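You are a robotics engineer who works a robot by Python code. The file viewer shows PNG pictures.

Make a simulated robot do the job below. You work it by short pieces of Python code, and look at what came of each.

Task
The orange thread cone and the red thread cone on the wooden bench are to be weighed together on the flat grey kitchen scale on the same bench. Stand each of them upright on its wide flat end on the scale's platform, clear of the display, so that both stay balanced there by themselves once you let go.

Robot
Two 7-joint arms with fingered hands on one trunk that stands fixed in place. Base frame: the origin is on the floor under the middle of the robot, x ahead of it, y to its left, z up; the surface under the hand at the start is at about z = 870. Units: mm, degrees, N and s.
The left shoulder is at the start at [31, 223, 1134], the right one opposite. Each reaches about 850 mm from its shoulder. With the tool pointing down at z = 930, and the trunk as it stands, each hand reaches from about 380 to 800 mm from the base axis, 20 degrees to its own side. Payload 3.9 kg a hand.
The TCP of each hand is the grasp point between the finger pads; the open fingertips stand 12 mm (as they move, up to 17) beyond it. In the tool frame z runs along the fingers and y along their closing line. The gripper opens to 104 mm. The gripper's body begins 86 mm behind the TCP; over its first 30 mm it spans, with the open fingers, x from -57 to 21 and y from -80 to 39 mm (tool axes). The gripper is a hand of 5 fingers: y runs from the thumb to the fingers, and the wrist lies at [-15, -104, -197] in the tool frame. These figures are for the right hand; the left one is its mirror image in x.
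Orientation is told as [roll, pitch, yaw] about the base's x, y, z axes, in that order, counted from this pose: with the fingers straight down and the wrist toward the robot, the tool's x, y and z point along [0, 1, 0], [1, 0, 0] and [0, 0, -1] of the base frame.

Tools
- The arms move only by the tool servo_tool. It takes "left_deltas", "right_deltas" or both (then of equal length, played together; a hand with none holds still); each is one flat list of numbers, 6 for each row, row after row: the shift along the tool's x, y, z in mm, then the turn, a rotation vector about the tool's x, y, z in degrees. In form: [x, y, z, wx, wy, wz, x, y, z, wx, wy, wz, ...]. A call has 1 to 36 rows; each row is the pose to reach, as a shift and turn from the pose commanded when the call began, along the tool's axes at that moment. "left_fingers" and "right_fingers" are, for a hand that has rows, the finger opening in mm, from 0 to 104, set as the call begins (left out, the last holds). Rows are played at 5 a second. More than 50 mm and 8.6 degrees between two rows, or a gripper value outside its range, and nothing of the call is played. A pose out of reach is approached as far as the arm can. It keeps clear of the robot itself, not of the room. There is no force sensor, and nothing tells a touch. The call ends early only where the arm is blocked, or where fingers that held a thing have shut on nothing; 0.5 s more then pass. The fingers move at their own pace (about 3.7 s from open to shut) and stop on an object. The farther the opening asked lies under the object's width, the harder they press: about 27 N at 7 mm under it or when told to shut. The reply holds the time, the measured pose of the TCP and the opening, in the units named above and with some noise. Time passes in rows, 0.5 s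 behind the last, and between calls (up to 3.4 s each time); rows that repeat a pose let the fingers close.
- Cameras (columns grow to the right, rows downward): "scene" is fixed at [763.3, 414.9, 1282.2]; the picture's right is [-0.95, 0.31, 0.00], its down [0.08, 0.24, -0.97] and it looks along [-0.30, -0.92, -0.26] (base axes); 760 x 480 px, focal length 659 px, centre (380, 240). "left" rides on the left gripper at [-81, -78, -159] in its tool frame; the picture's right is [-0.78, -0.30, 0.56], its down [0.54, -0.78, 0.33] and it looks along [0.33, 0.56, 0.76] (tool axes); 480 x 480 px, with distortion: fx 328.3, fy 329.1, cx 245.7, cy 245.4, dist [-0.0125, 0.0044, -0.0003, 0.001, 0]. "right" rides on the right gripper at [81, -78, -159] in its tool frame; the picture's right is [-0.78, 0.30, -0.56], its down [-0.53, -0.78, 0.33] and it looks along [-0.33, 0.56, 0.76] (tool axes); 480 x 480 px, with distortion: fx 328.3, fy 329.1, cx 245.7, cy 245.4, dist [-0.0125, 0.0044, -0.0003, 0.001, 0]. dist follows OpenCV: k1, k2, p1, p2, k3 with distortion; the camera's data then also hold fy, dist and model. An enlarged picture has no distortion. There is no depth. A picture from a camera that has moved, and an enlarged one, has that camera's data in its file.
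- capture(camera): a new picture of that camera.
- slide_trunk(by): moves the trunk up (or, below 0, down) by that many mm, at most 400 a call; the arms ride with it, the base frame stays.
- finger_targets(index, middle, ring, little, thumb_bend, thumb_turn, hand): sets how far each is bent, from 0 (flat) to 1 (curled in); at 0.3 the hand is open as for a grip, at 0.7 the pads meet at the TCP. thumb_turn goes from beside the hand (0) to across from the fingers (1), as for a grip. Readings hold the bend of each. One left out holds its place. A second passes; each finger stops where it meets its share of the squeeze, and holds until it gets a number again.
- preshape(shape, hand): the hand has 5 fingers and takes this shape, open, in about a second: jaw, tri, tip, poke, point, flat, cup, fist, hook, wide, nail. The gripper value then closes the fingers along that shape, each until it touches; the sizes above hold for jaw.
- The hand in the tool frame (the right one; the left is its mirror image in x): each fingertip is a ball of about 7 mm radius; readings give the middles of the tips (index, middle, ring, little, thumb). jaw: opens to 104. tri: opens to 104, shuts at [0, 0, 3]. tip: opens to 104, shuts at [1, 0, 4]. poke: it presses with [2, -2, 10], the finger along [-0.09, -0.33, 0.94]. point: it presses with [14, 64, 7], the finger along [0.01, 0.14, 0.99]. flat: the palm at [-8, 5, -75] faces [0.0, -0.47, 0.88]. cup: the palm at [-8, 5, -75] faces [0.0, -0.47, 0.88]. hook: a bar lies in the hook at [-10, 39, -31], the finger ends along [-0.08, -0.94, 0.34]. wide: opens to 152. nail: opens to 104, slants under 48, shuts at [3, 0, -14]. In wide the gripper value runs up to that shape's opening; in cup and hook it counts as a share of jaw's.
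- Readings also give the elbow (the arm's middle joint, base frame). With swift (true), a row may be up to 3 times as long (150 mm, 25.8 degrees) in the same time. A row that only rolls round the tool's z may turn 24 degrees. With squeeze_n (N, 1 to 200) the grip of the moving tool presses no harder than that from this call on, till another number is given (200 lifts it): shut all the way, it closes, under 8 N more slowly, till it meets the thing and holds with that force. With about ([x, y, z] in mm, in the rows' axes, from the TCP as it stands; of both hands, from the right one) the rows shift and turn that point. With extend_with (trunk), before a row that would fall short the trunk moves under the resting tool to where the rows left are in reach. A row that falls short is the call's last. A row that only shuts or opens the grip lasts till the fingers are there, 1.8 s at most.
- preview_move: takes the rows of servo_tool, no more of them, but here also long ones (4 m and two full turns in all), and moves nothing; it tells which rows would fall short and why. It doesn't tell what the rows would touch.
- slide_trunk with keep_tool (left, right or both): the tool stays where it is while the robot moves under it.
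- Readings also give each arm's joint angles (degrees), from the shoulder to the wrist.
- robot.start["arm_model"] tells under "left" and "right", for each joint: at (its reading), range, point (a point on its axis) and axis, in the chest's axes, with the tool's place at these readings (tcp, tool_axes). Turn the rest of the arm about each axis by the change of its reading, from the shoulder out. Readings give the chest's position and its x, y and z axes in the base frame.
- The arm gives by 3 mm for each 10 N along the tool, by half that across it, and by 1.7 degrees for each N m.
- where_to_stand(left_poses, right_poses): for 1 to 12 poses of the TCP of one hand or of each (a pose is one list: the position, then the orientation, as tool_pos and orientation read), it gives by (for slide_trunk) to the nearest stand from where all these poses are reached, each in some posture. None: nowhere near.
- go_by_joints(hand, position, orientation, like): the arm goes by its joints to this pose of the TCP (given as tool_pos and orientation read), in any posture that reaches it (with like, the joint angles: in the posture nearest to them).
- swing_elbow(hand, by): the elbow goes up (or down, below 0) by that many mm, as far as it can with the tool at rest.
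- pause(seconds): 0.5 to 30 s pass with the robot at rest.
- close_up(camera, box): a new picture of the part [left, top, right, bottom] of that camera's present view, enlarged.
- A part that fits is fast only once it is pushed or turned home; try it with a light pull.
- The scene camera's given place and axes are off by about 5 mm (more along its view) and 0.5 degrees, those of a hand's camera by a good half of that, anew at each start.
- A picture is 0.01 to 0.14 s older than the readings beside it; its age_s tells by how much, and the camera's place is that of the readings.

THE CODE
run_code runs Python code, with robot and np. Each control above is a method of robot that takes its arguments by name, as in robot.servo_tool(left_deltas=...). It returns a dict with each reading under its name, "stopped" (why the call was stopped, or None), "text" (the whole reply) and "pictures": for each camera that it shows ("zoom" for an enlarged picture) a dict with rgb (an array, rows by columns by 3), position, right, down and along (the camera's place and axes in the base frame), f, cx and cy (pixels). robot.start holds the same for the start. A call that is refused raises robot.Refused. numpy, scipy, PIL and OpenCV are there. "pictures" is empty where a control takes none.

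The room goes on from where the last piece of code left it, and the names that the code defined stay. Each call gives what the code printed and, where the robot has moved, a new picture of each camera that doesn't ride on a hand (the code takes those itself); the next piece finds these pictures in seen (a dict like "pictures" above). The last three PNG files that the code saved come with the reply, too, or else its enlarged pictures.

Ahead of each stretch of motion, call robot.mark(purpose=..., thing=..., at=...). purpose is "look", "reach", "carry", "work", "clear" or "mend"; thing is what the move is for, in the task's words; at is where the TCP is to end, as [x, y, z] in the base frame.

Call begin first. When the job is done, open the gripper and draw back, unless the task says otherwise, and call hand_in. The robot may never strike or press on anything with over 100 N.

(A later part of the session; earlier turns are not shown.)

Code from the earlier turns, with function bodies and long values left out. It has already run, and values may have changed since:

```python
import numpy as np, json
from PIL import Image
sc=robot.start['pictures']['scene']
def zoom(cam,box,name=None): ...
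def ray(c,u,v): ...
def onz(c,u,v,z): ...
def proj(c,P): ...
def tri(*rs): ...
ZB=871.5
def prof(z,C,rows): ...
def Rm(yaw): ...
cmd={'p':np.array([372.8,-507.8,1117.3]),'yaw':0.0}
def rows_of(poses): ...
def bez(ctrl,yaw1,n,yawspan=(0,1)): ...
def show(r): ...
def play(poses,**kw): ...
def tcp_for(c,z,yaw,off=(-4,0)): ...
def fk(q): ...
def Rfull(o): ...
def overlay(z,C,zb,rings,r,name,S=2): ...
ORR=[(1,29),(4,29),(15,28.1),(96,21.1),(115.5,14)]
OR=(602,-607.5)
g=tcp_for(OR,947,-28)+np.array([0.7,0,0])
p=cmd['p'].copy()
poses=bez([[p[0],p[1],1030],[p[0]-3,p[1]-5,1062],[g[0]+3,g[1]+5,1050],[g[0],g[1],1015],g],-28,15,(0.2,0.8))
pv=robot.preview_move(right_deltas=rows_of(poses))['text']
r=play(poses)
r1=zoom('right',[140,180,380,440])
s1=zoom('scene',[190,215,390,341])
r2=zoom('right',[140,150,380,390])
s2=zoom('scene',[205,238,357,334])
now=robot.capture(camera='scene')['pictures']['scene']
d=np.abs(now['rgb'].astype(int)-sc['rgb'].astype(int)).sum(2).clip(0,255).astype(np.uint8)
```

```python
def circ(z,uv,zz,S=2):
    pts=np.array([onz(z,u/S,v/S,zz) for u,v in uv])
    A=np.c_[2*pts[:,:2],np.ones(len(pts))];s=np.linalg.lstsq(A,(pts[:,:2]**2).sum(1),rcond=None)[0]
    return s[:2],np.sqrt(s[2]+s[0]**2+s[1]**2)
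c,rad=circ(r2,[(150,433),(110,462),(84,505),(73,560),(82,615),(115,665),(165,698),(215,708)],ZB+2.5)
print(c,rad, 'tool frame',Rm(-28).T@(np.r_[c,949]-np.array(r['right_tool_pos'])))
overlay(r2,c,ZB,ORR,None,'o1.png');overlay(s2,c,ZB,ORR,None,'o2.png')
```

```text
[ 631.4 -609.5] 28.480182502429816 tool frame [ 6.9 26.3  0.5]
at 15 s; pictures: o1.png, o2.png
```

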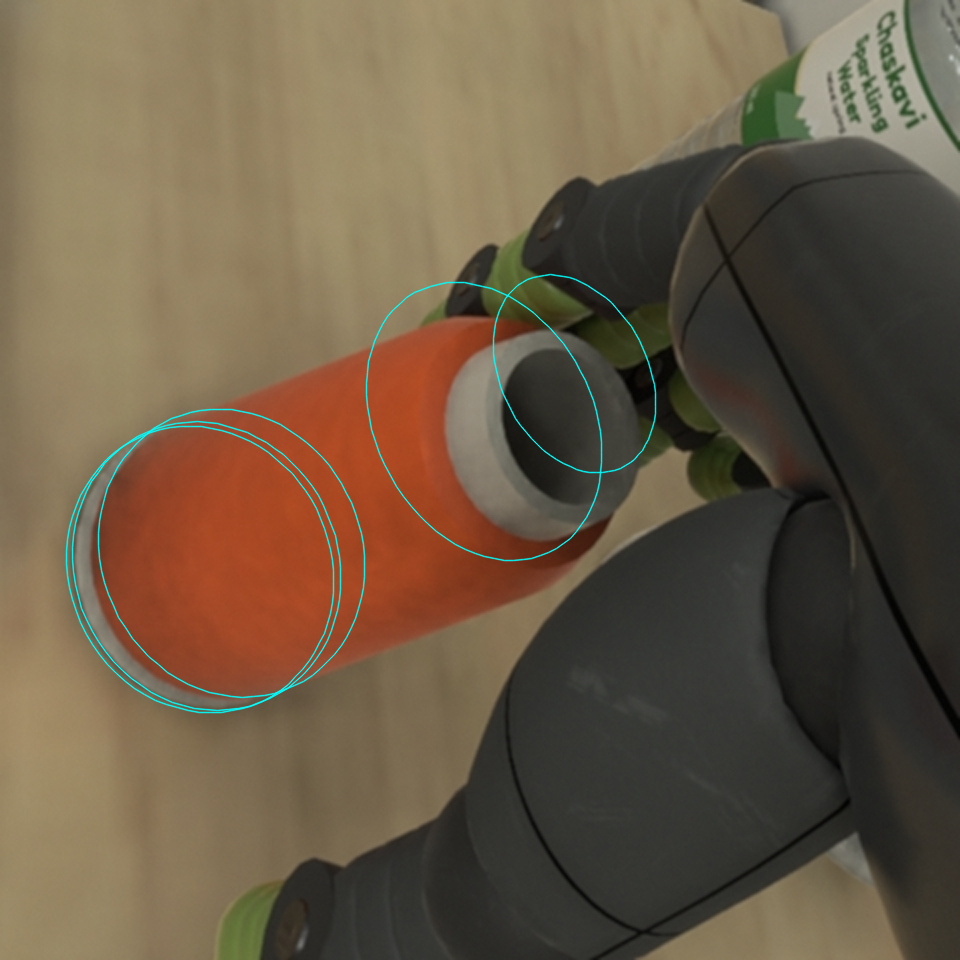

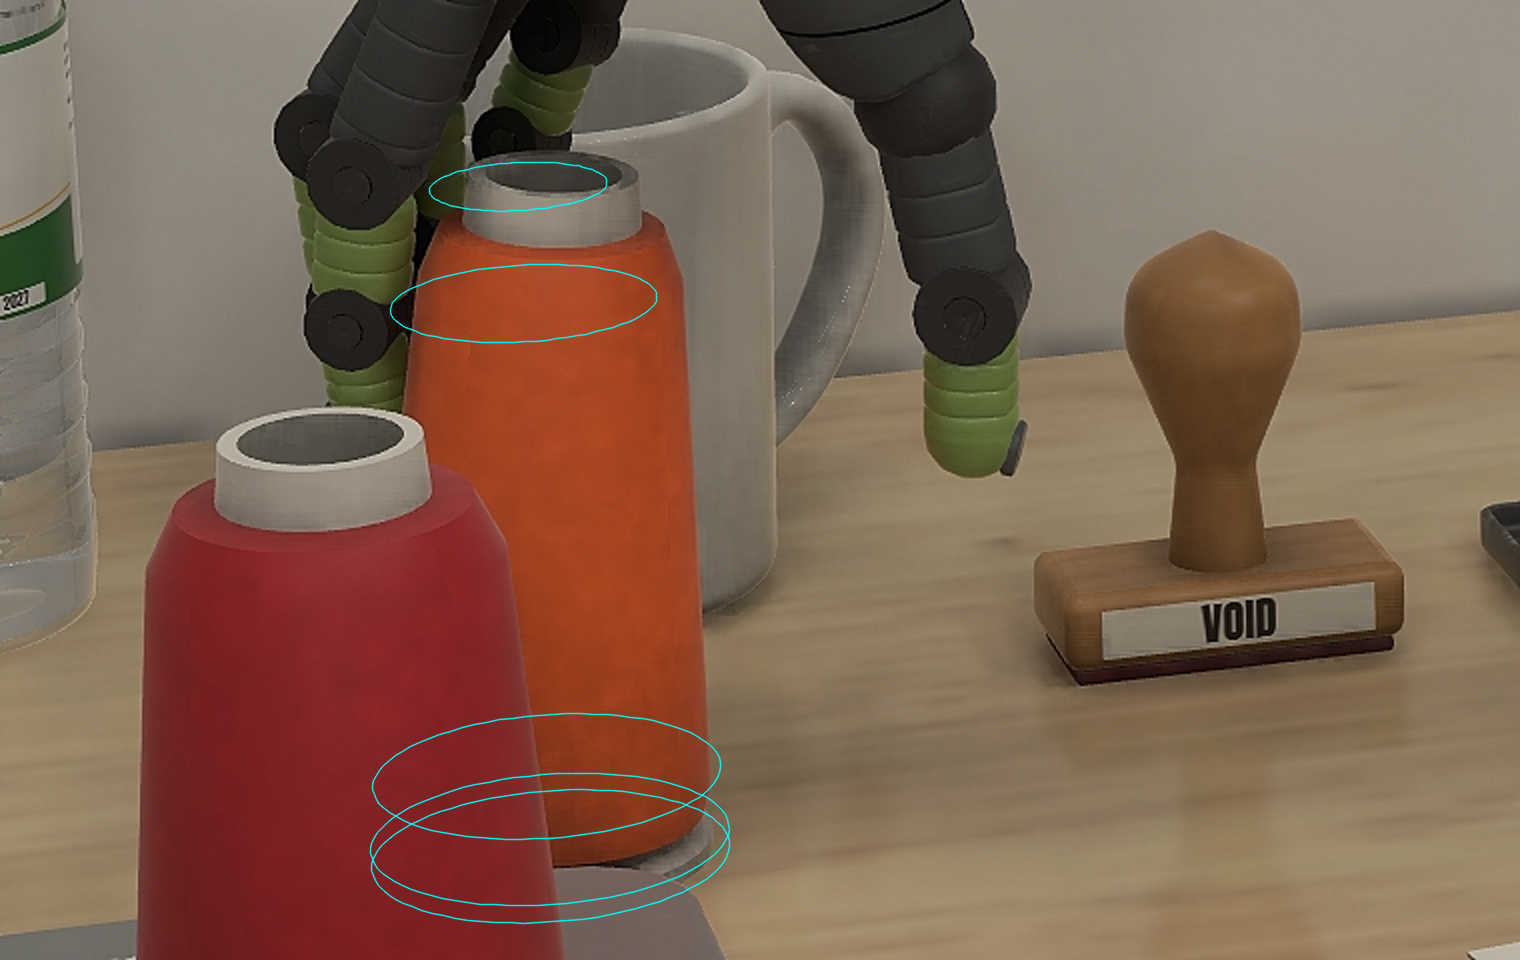

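```python
OR=(632,-610)
g=tcp_for(OR,947,-28)+np.array([0,-0.5,0])
p=cmd['p'].copy()
poses=bez([p+Rm(-28)@np.array([1,12,0]),g],-28,6)
pv=robot.preview_move(right_deltas=rows_of(poses))['text'];print(pv)
assert pv.startswith('every')
robot.mark(purpose='mend',thing='orange thread cone',at=[float(x) for x in g])
r=play(poses)
r1=zoom('right',[140,180,380,440]);s1=zoom('scene',[170,215,370,341])
overlay(r1,OR,ZB,ORR,r,'o1.png');overlay(s1,OR,ZB,ORR,r,'o2.png')
```

```text
every row is in reach
right fingertips at the last pose, as now bent (base frame): [[680.0, -624.0, 944.0], [670.0, -638.0, 944.0], [663.0, -652.0, 947.0], [656.0, -665.0, 962.0], [590.0, -583.0, 945.0]]
time 17.1
stopped None
right_tool_pos [634.3, -606.5, 947.9]
right_orientation [0.0, 0.1, -28.1]
right_gripper_width 83.6
right_bend [0.38, 0.38, 0.38, 0.4, 0.38, 0.98]
right_fingertips [[6.0, 47.9, 4.2], [-11.1, 48.6, 3.9], [-27.6, 47.9, 1.0], [-42.4, 48.0, -14.0], [-0.9, -49.1, 3.8]]
right_joint angles [-66.6, 133.3, 36.4, 37.7, 122.0, -42.1, 12.7]
right_elbow [256.4, -452.3, 1196.6]
left_tool_pos [503.1, -27.9, 1145.7]
chest position [-7.5, -1.8, 1137.1]
at 17 s; pictures: scene, o1.png, o2.png
```

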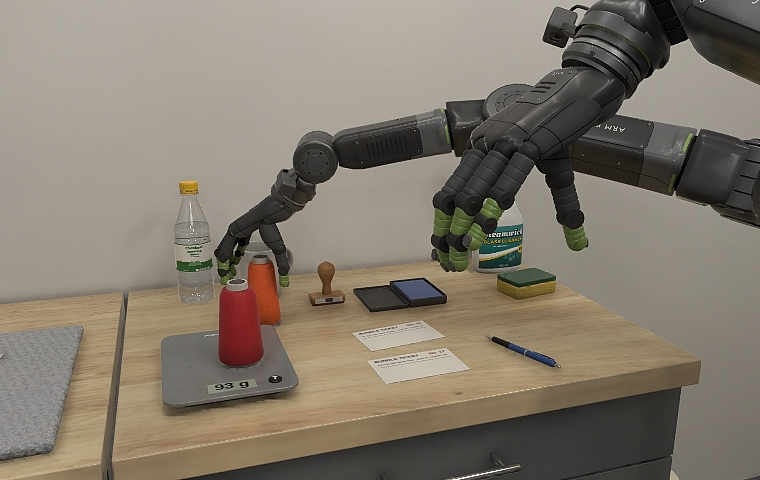

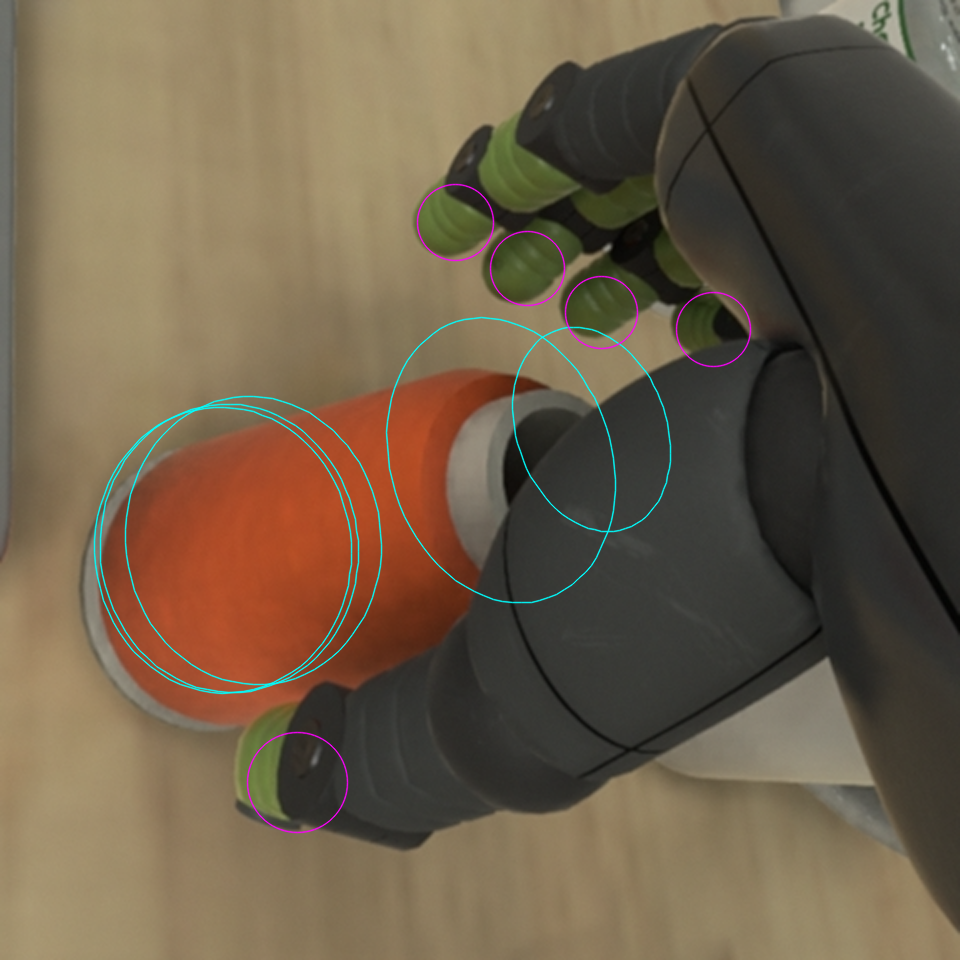

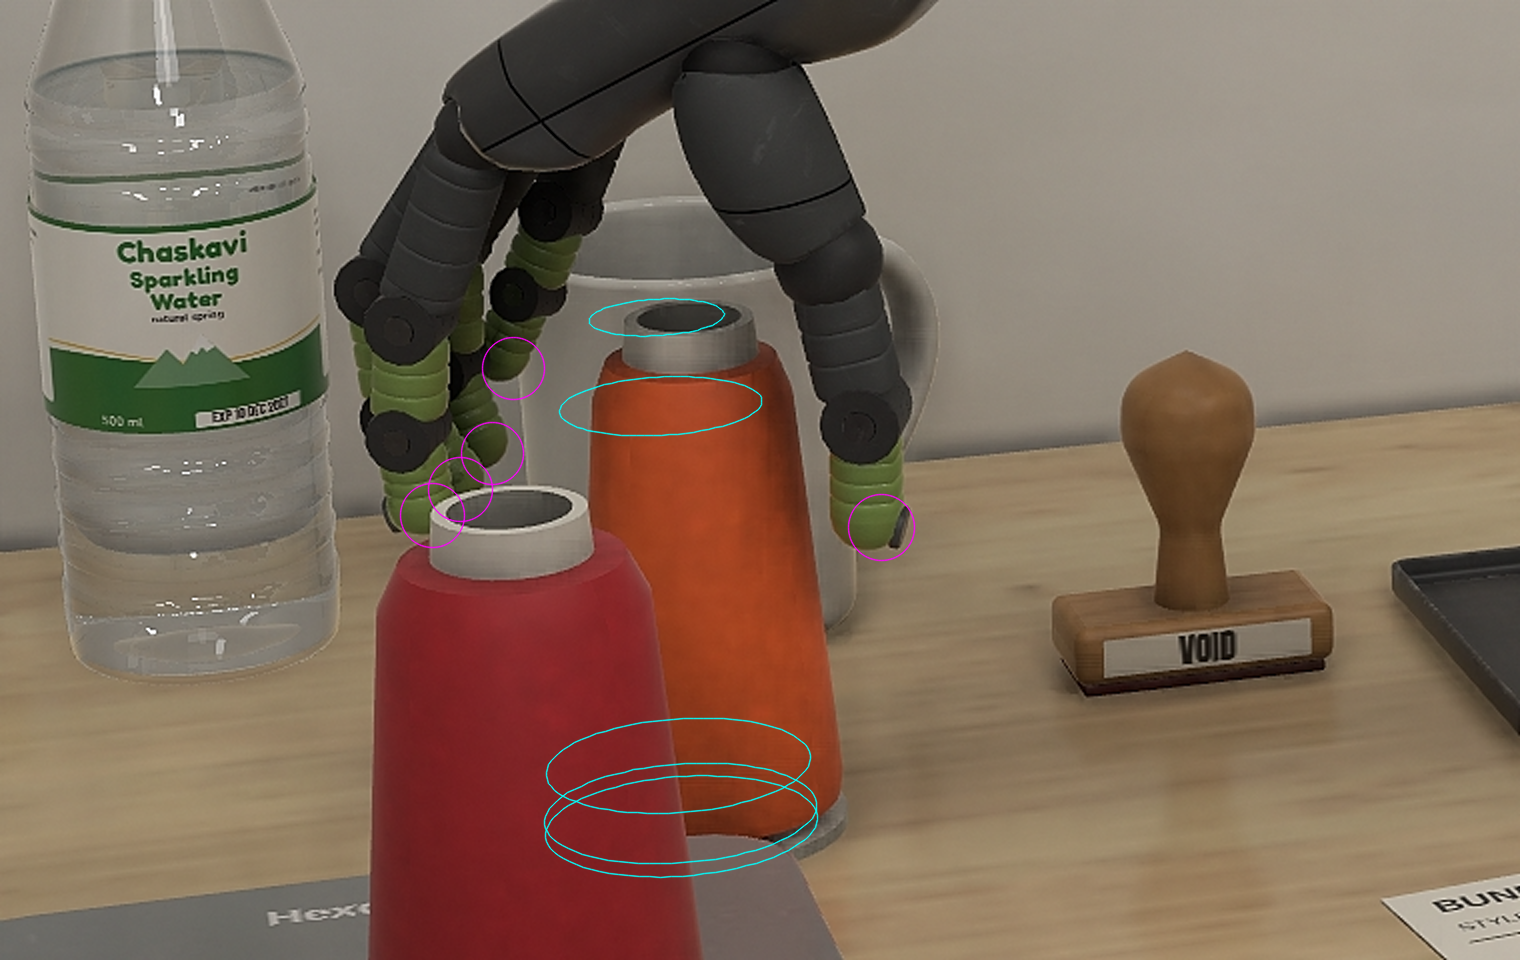

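```python
c,rad=circ(r1,[(172,450),(125,478),(93,525),(81,585),(90,645),(122,695),(165,722),(215,731)],ZB+2.5)
print(c,rad,'tool frame',Rm(-28).T@(np.r_[c,948]-np.array(r['right_tool_pos'])))
chk=zoom('right',[140,180,380,440])
mk=lambda z:(z['rgb'][...,0].astype(int)>1.8*z['rgb'][...,1])&(z['rgb'][...,0]>80)
dd=np.argwhere(mk(chk)).mean(0)-np.argwhere(mk(r1)).mean(0);print('drift px',dd)
assert np.abs(dd).max()<3 and abs(c[0]-625)<4 and abs(c[1]+607)<4
OR=tuple(c)
g=tcp_for(OR,947,-28)+np.array([0.3,-0.3,0])
p=cmd['p'].copy()
poses=[(p+(g-p)*a,-28) for a in (0.6,1,1,1,1,1,1,1)]
robot.mark(purpose='reach',thing='orange thread cone',at=[float(x) for x in g])
r=play(poses,right_fingers=32,squeeze_n=9)
r1=zoom('right',[140,180,380,440]);s1=zoom('scene',[170,215,370,341])
overlay(r1,OR,ZB,ORR,r,'o1.png');overlay(s1,OR,ZB,ORR,r,'o2.png')
```

```text
[ 624.6 -605.7] 28.14600127688952 tool frame [-3.8 -9.  -0.1]
drift px [-0.2 -0.7]
time 19.8
stopped None
right_tool_pos [627.3, -601.4, 947.9]
right_orientation [0.0, 0.1, -28.1]
right_gripper_width 33.4
right_bend [0.59, 0.58, 0.63, 0.63, 0.55, 1.0]
right_fingertips [[5.8, 21.7, 4.1], [-10.0, 22.5, 3.5], [-27.6, 15.9, 0.3], [-43.7, 19.4, -12.2], [0.7, -26.7, 3.1]]
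right_joint angles [-63.4, 131.7, 33.9, 43.3, 119.3, -40.6, 16.3]
right_elbow [246.6, -460.8, 1206.1]
left_tool_pos [503.2, -28.0, 1145.7]
chest position [-7.5, -2.0, 1137.1]
at 20 s; pictures: scene, o1.png, o2.png
```

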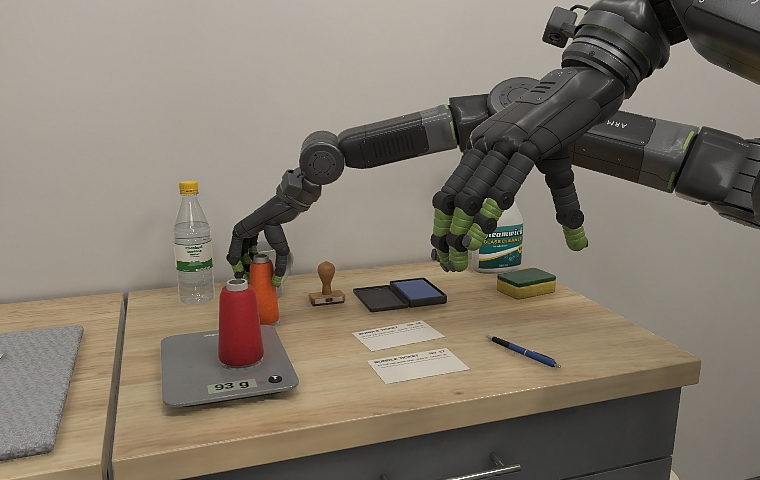

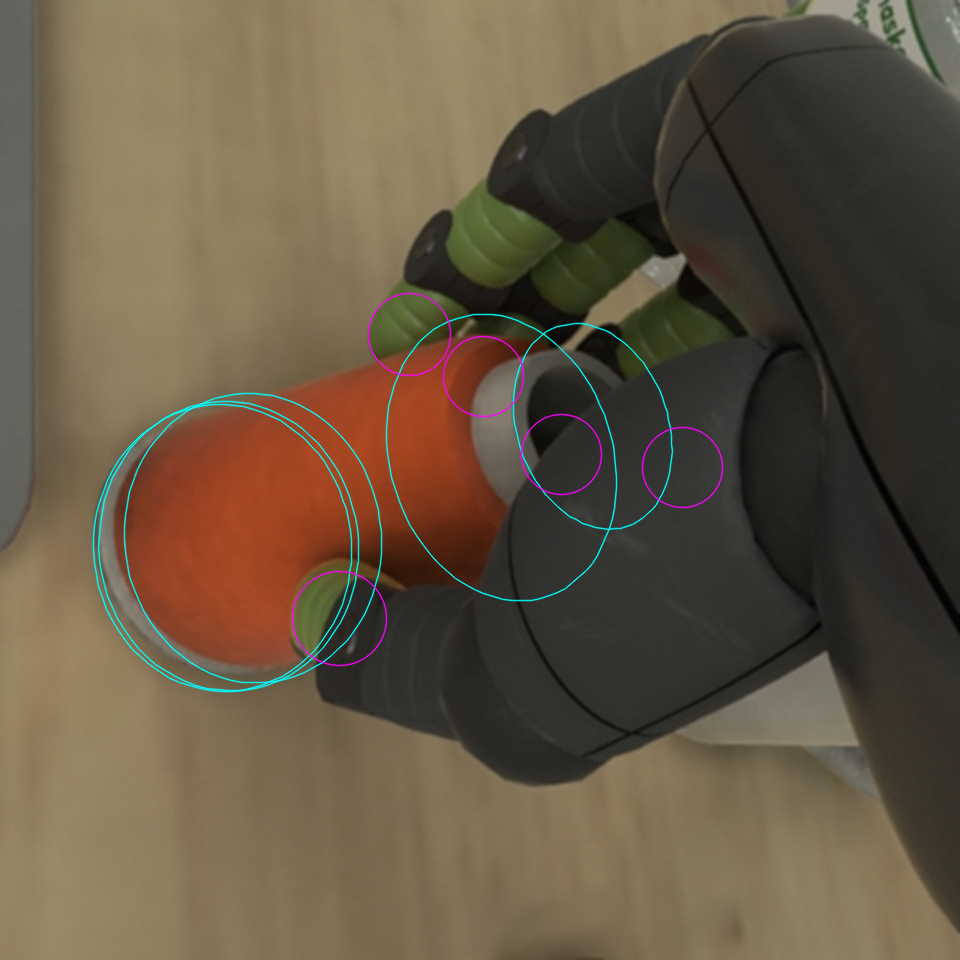

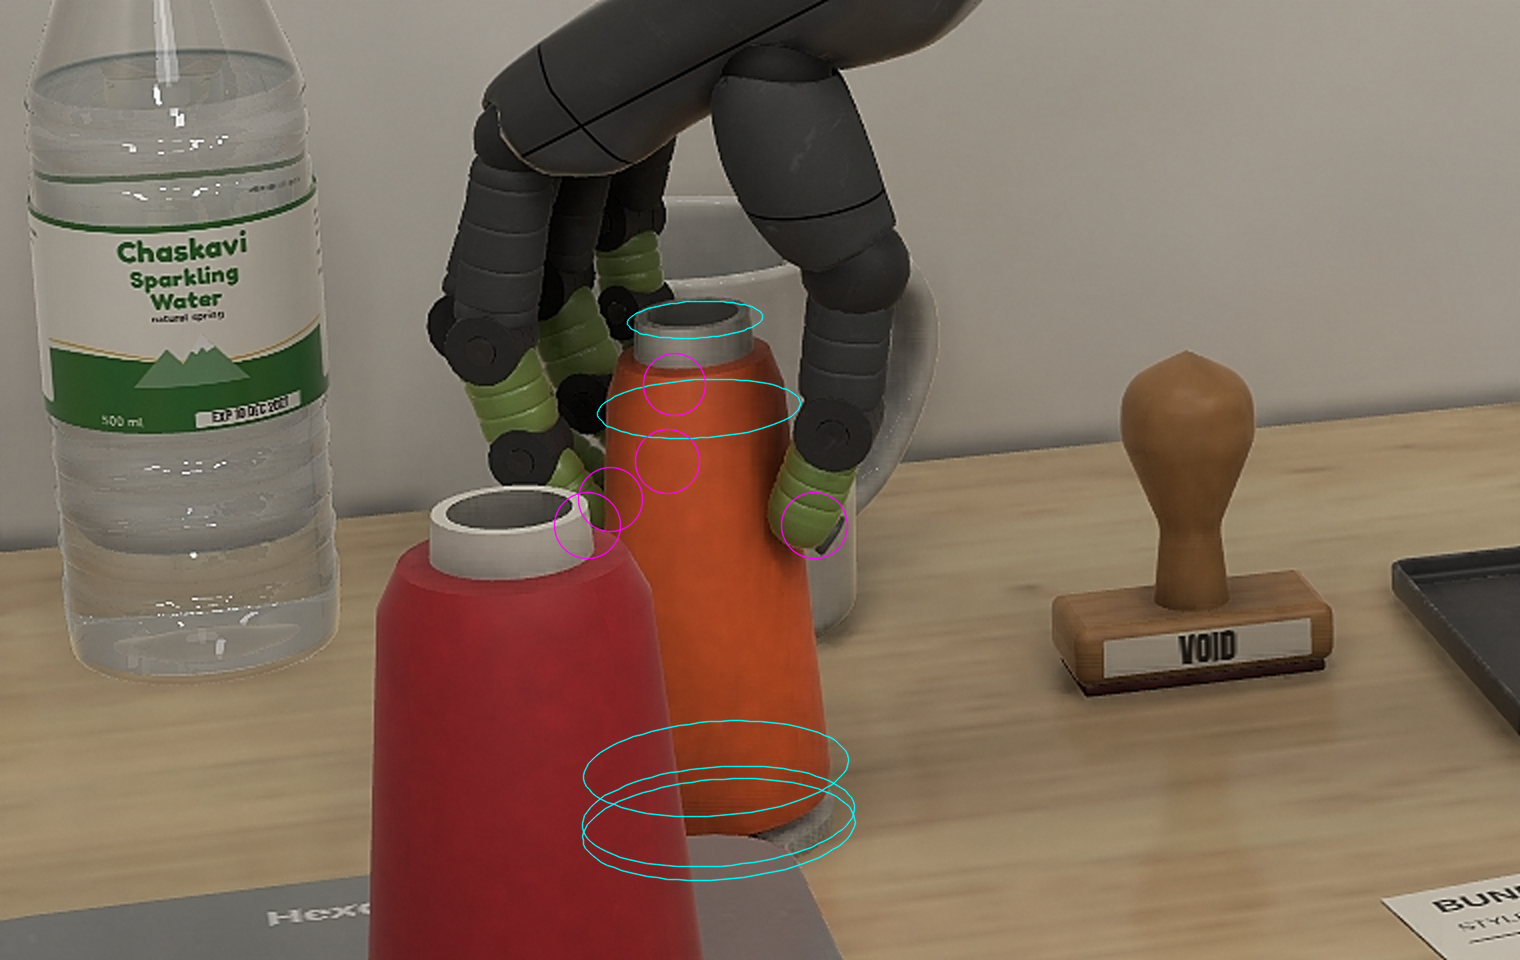

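```python
OT=(672,-511)
tO=tcp_for(OT,963,-28)
p=cmd['p'].copy()
poses=bez([p+[0,0,35],p+[0,0,62],[tO[0],tO[1],1005],[tO[0],tO[1],995],[tO[0],tO[1],971]],-28,11)
for q,y in poses: print(q,round(y,1))
pv=robot.preview_move(right_deltas=rows_of(poses))['text'];print(pv)
assert pv.startswith('every')
robot.mark(purpose='carry',thing='orange thread cone',at=[float(x) for x in tO])
r=play(poses)
r1=zoom('right',[60,130,410,480]);s1=zoom('scene',[120,240,390,410])
overlay(r1,OT,ZB+24,ORR,r,'o1.png');overlay(s1,OT,ZB+24,ORR,None,'o2.png')
```

```text
[ 626.7 -602.4  950.1] -28.0
[ 626.9 -602.1  959.2] -28.0
[ 628.4 -599.1  973. ] -28.0
[ 633.7 -588.4  986.7] -28.0
[ 642.2 -571.3  995.1] -28.0
[ 651.8 -552.   998.5] -28.0
[ 661.1 -533.3  997.8] -28.0
[ 668.9 -517.4  993. ] -28.0
[ 673.3 -508.7  983. ] -28.0
[ 673.9 -507.5  974.1] -28.0
[ 673.9 -507.5  971. ] -28.0
every row is in reach
right fingertips at the last pose, as now bent (base frame): [[695.0, -511.0, 968.0], [689.0, -526.0, 968.0], [675.0, -538.0, 972.0], [670.0, -553.0, 984.0], [650.0, -493.0, 969.0]]
time 22.3
stopped None
right_tool_pos [673.5, -507.4, 973.4]
right_orientation [0.0, 0.1, -28.1]
right_gripper_width 30.3
right_bend [0.59, 0.58, 0.63, 0.64, 0.56, 1.0]
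right_fingertips [[5.8, 21.7, 4.1], [-11.1, 22.6, 4.7], [-27.6, 15.9, 0.3], [-42.6, 18.3, -12.5], [-0.1, -29.8, 5.3]]
right_joint angles [-60.5, 142.7, 29.6, 46.0, 118.4, -42.4, 29.5]
right_elbow [278.2, -414.0, 1231.2]
left_tool_pos [503.2, -28.0, 1145.9]
chest position [-4.9, -2.5, 1135.0]
at 22 s; pictures: scene, o1.png, o2.png
```

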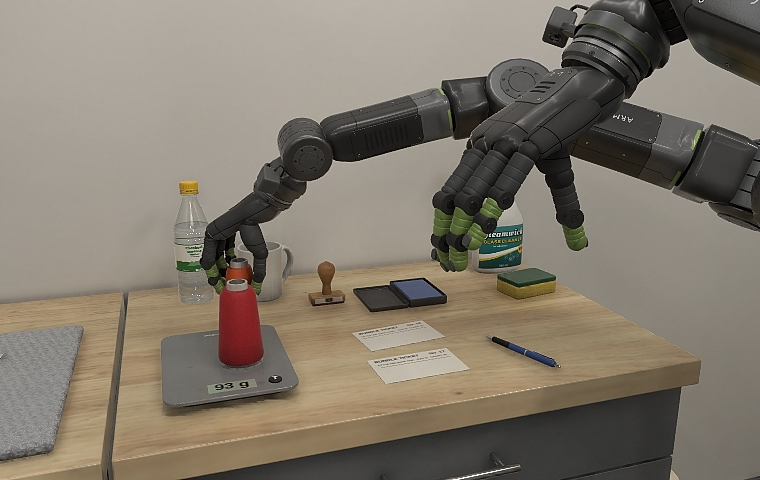

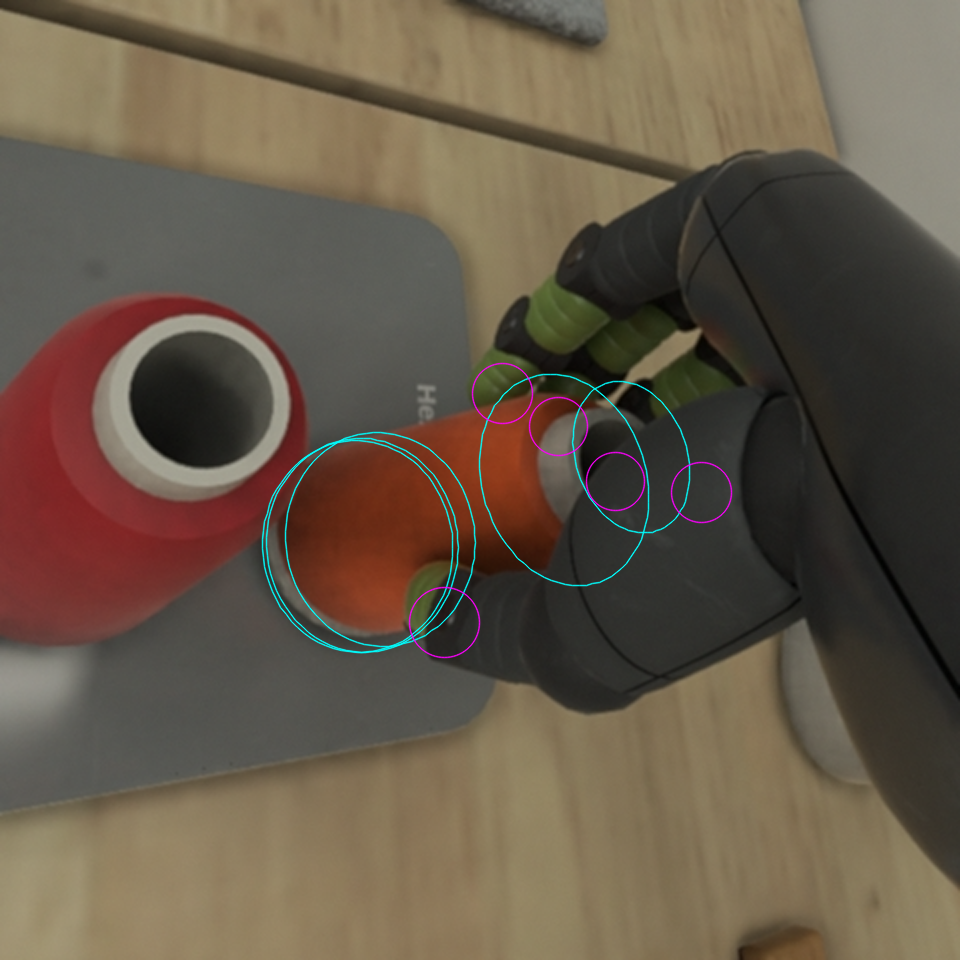

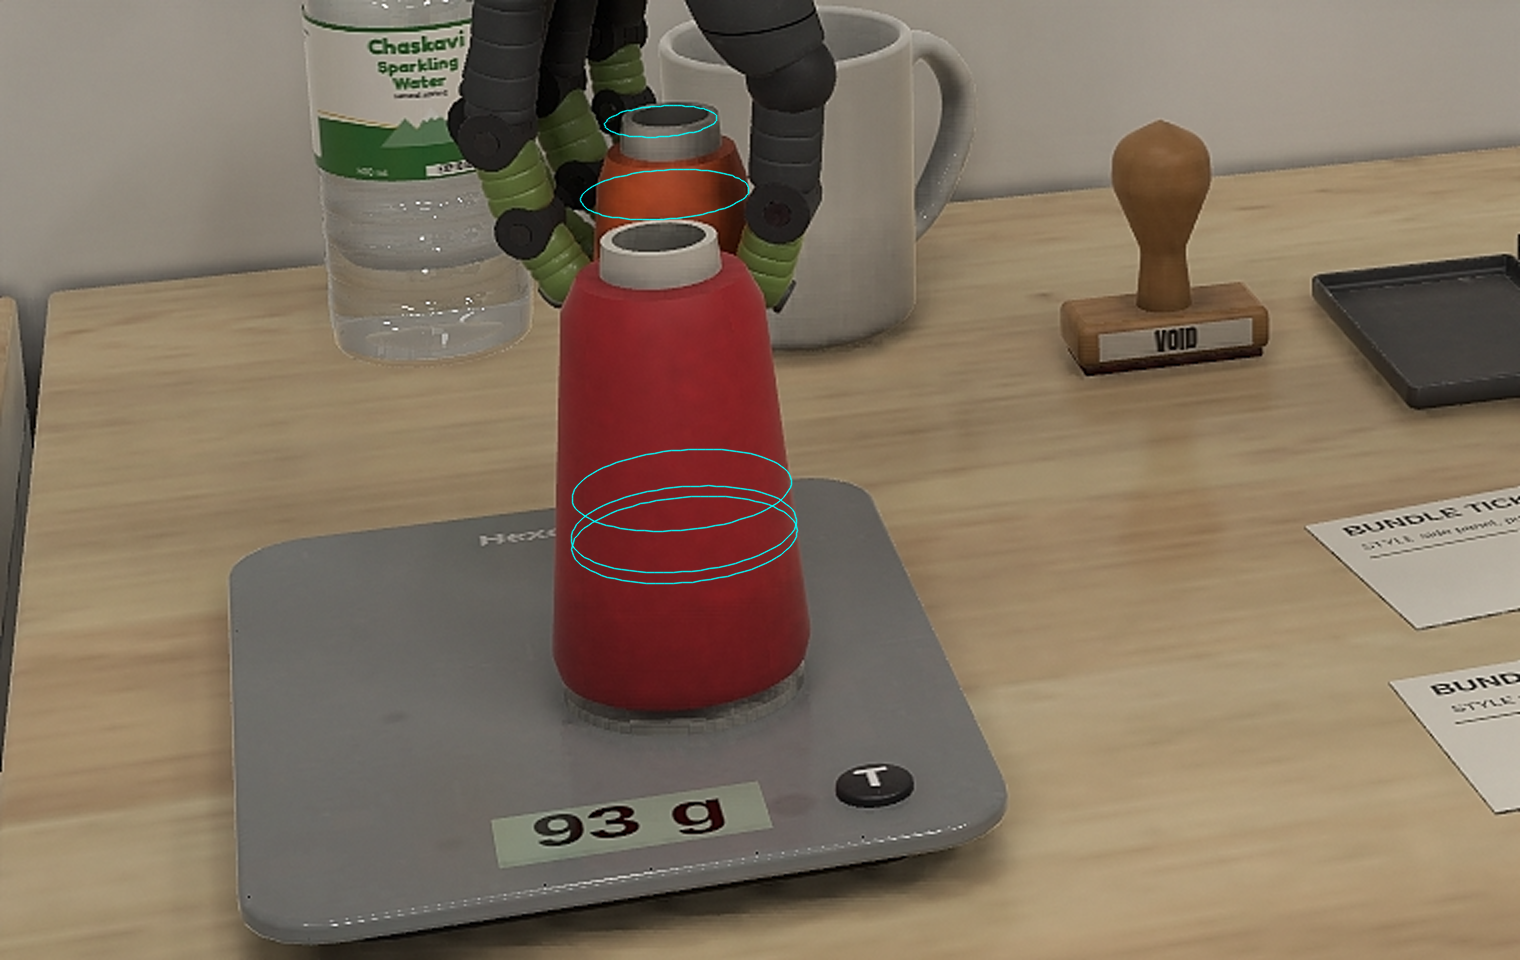

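```python
p=cmd['p'].copy()
poses=[(p+[0,0,-dz],-28) for dz in (3.3,6.6,8.5,9.2)]
r=play(poses)
r1=zoom('right',[0,130,350,480]);s1=zoom('scene',[120,240,390,410],'o2.png')
overlay(r1,OT,888,ORR,None,'o1.png')
```

```text
time 23.4
stopped None
right_tool_pos [672.4, -505.1, 964.3]
right_orientation [0.0, 0.0, -28.1]
right_gripper_width 30.6
right_bend [0.58, 0.58, 0.63, 0.64, 0.56, 1.0]
right_fingertips [[5.8, 21.7, 4.1], [-11.1, 22.6, 4.7], [-27.6, 15.9, 0.3], [-42.6, 18.3, -12.5], [1.7, -28.8, 4.4]]
right_joint angles [-61.1, 142.7, 29.4, 46.5, 118.0, -41.3, 30.3]
right_elbow [279.3, -413.0, 1228.8]
left_tool_pos [503.1, -27.8, 1145.7]
chest position [-5.3, -2.2, 1135.1]
at 23 s; pictures: scene, o2.png, o1.png
```

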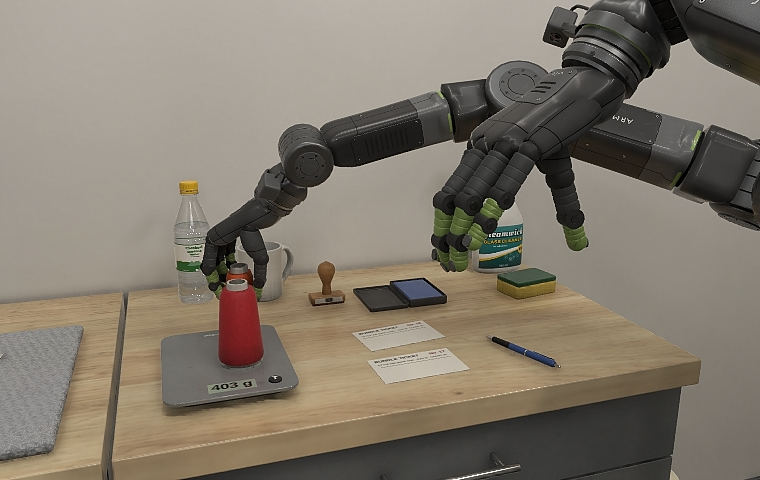

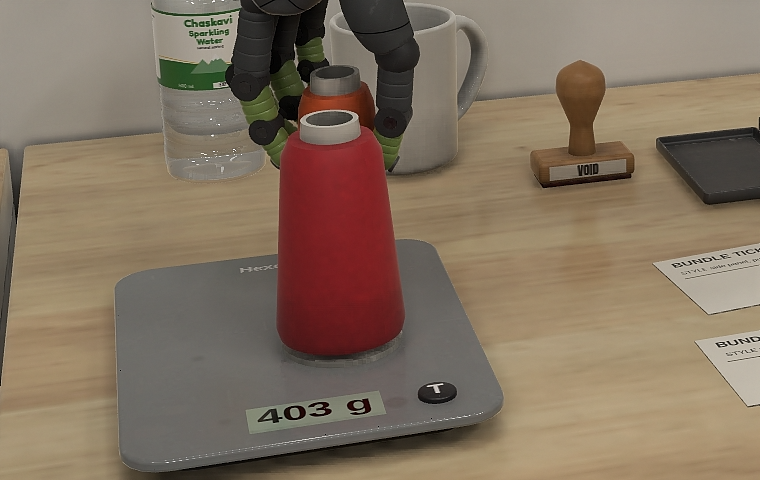

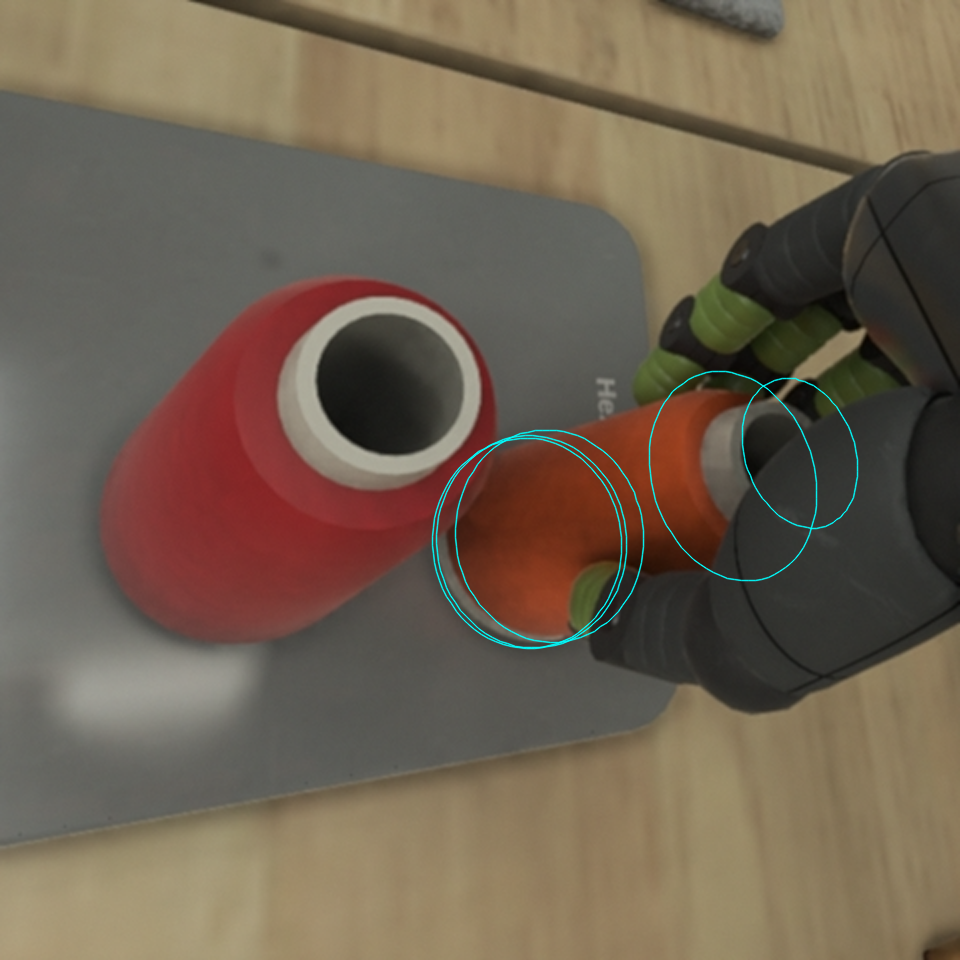

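```python
END=[575.,-500.,1085.]
robot.mark(purpose='clear',thing='orange thread cone',at=END)
r=play([(cmd['p'].copy(),cmd['yaw'])],right_fingers=84)
r1=zoom('right',[0,130,350,480]);s1=zoom('scene',[120,240,390,410],'o2.png')
overlay(r1,OT,888,ORR,None,'o1.png')
p=cmd['p'].copy()
poses=bez([[p[0],p[1],1020],[p[0],p[1],1050],[p[0]-3,p[1],1075],END],-28,10)
for q,y in poses: print(q,round(y,1))
print(robot.preview_move(right_deltas=rows_of(poses))['text'])
```

```text
time 25.0
stopped None
right_tool_pos [673.5, -506.2, 964.5]
right_orientation [0.0, 0.1, -28.1]
right_gripper_width 83.3
right_bend [0.38, 0.38, 0.38, 0.39, 0.38, 0.99]
right_fingertips [[5.9, 49.8, 4.4], [-11.7, 48.8, 4.3], [-26.5, 48.7, 0.6], [-43.2, 50.7, -15.5], [0.6, -50.0, 2.1]]
right_joint angles [-61.2, 142.6, 29.4, 46.7, 118.0, -41.3, 30.4]
right_elbow [281.1, -416.7, 1229.3]
left_tool_pos [503.2, -28.0, 1145.7]
chest position [-5.1, -2.4, 1135.1]
[ 673.9 -507.5  966.4] -28.0
[ 673.9 -507.5  979.9] -28.0
[ 673.7 -507.5 1000.8] -28.0
[ 671.9 -507.3 1027.1] -28.0
[ 661.8 -506.6 1054.2] -28.0
[ 638.5 -504.9 1071.2] -28.0
[ 613.4 -503.  1079. ] -28.0
[ 592.9 -501.4 1082.8] -28.0
[ 579.6 -500.4 1084.5] -28.0
[ 575. -500. 1085.] -28.0
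every row is in reach
right fingertips at the last pose, as now bent (base frame): [[620.0, -516.0, 1082.0], [612.0, -532.0, 1082.0], [605.0, -546.0, 1085.0], [598.0, -560.0, 1101.0], [530.0, -475.0, 1083.0]]
at 25 s; pictures: scene, o2.png, o1.png
```

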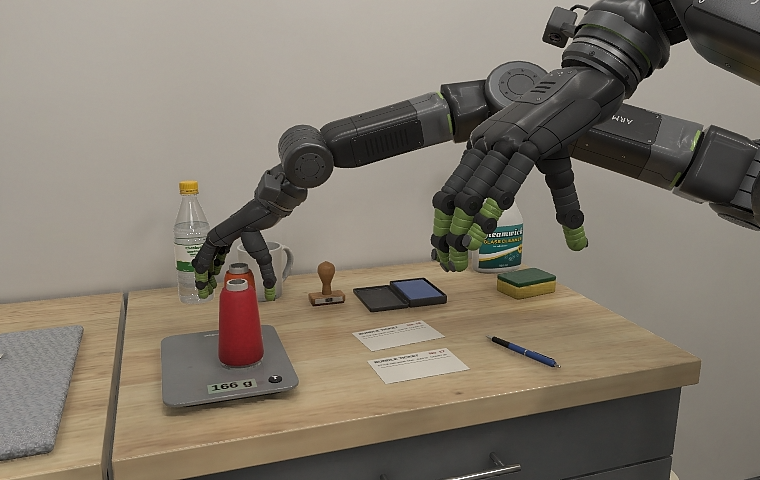

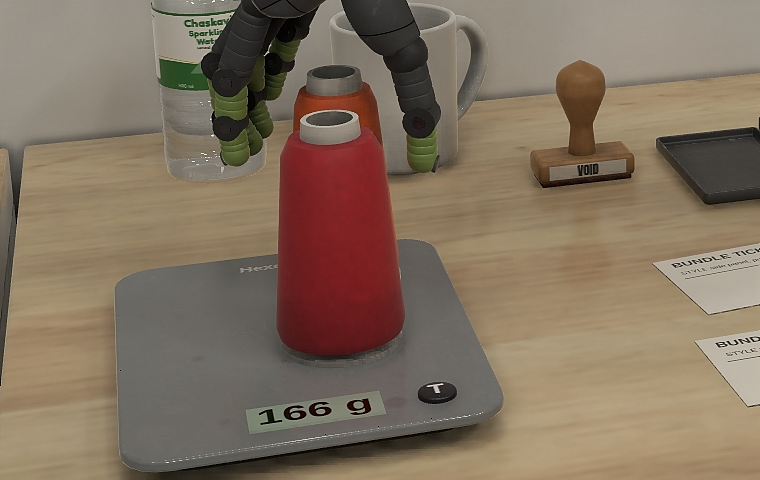

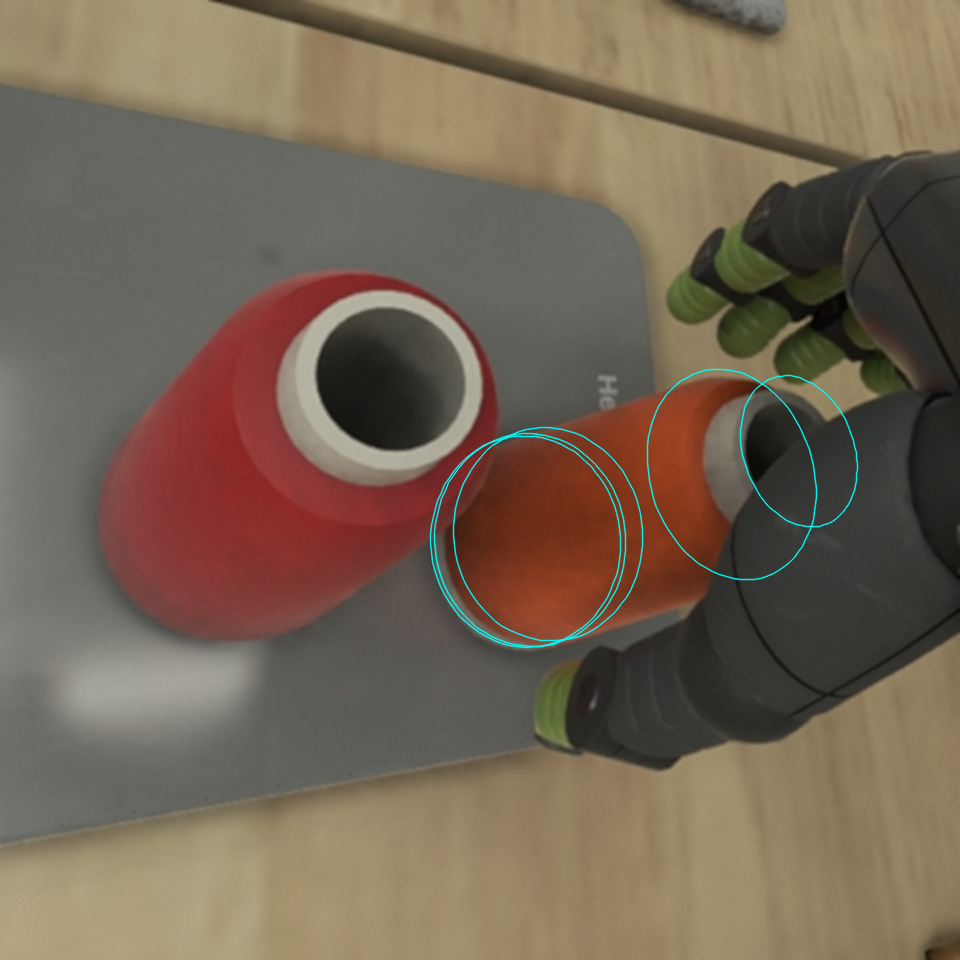

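```python
r=play(poses,right_fingers=104)
F=robot.capture(camera='right')['pictures']['right']
Image.fromarray(F['rgb']).resize((960,960),Image.LANCZOS).save('F.png')
s1=zoom('scene',[120,240,390,410],'o2.png')
r1=zoom('right',[60,110,310,360]);overlay(r1,(672.5,-513),888,ORR,None,'o1.png')
```

```text
time 27.4
stopped None
right_tool_pos [574.9, -500.2, 1086.7]
right_orientation [0.0, 0.1, -28.1]
right_gripper_width 96.8
right_bend [0.31, 0.3, 0.3, 0.3, 0.34, 0.97]
right_fingertips [[5.7, 57.4, 2.7], [-11.1, 59.6, 4.1], [-28.1, 59.0, 0.2], [-42.7, 57.5, -19.8], [0.4, -60.4, 2.3]]
right_joint angles [-28.6, 134.0, 18.9, 74.6, 108.1, -50.4, 39.4]
right_elbow [172.1, -455.2, 1315.3]
left_tool_pos [503.2, -28.0, 1145.6]
chest position [-7.1, -1.9, 1136.0]
at 29 s; pictures: scene, F.png, o2.png, o1.png
```

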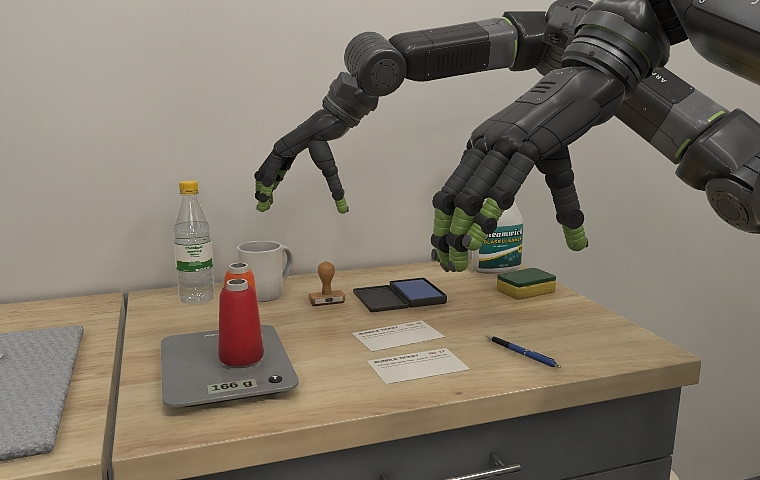

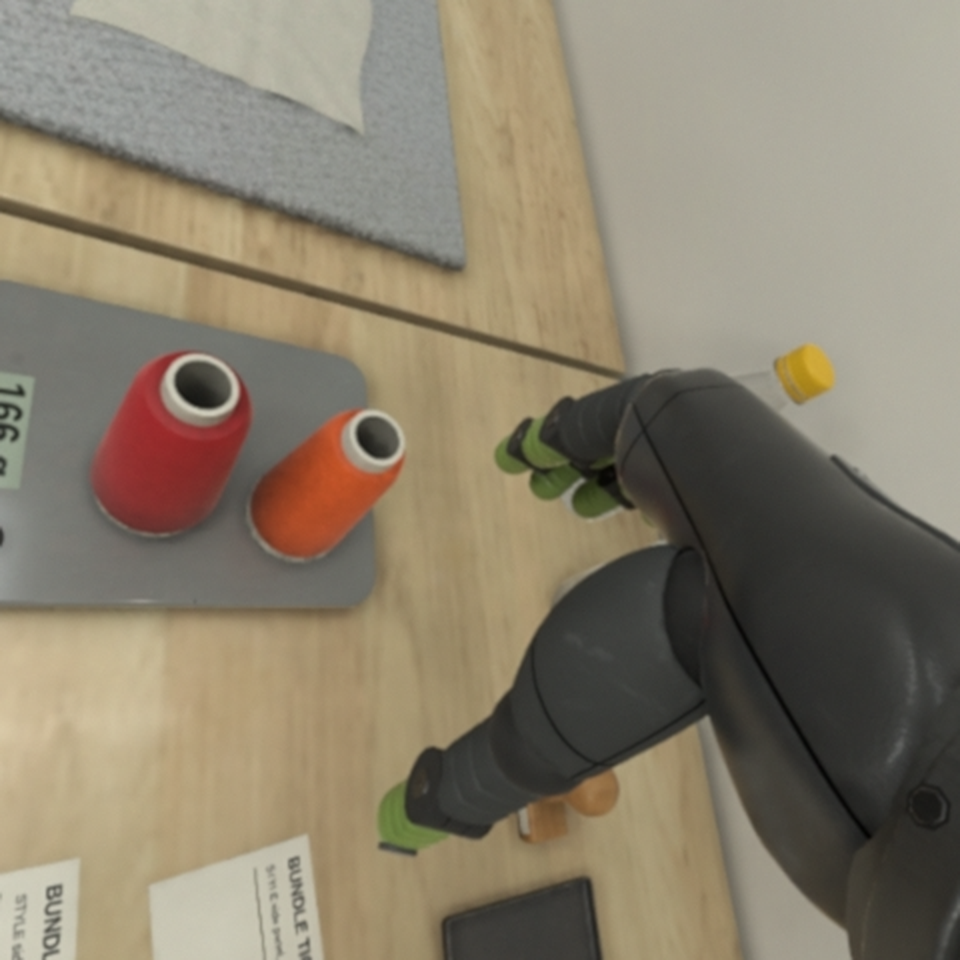

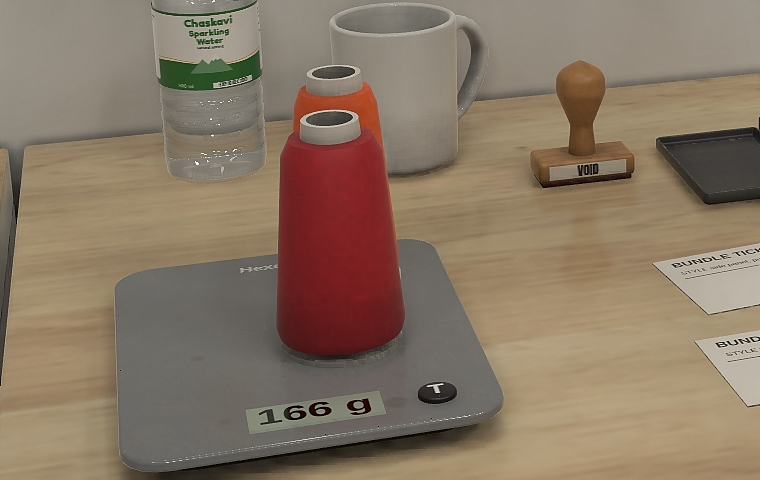

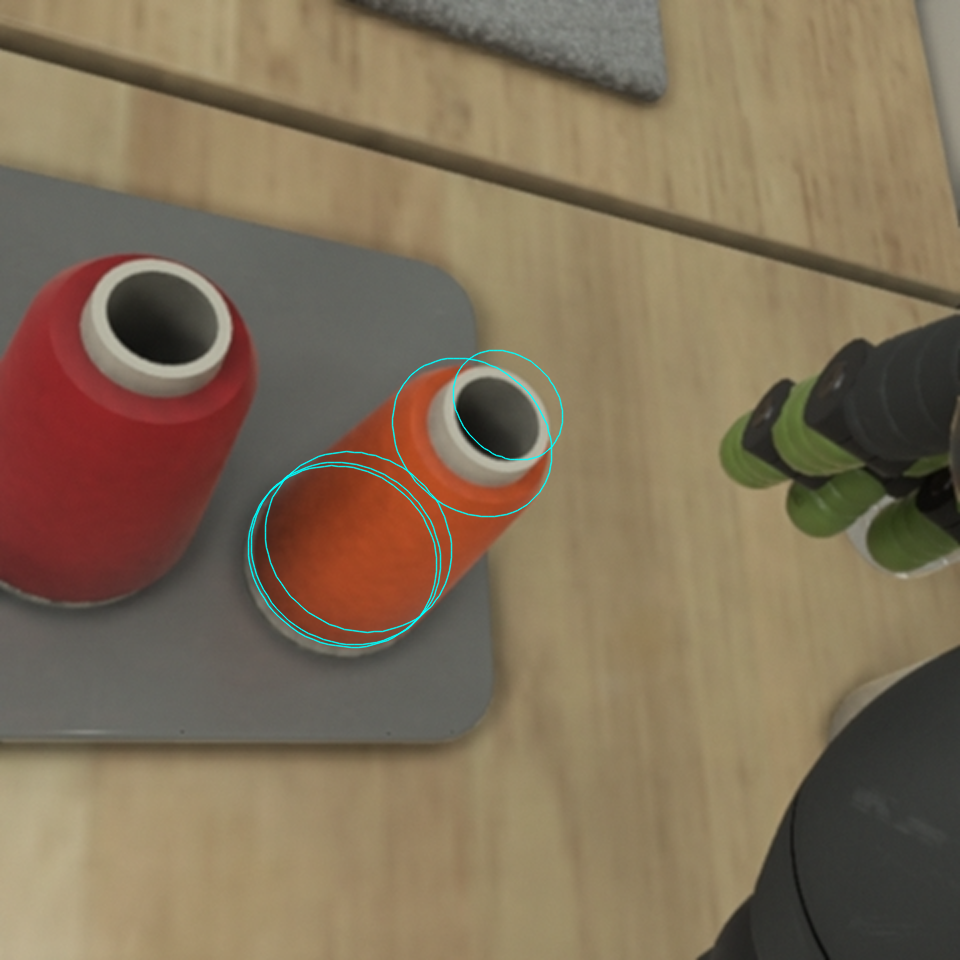

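Request:
hand_in()

```text
Handed in.
```

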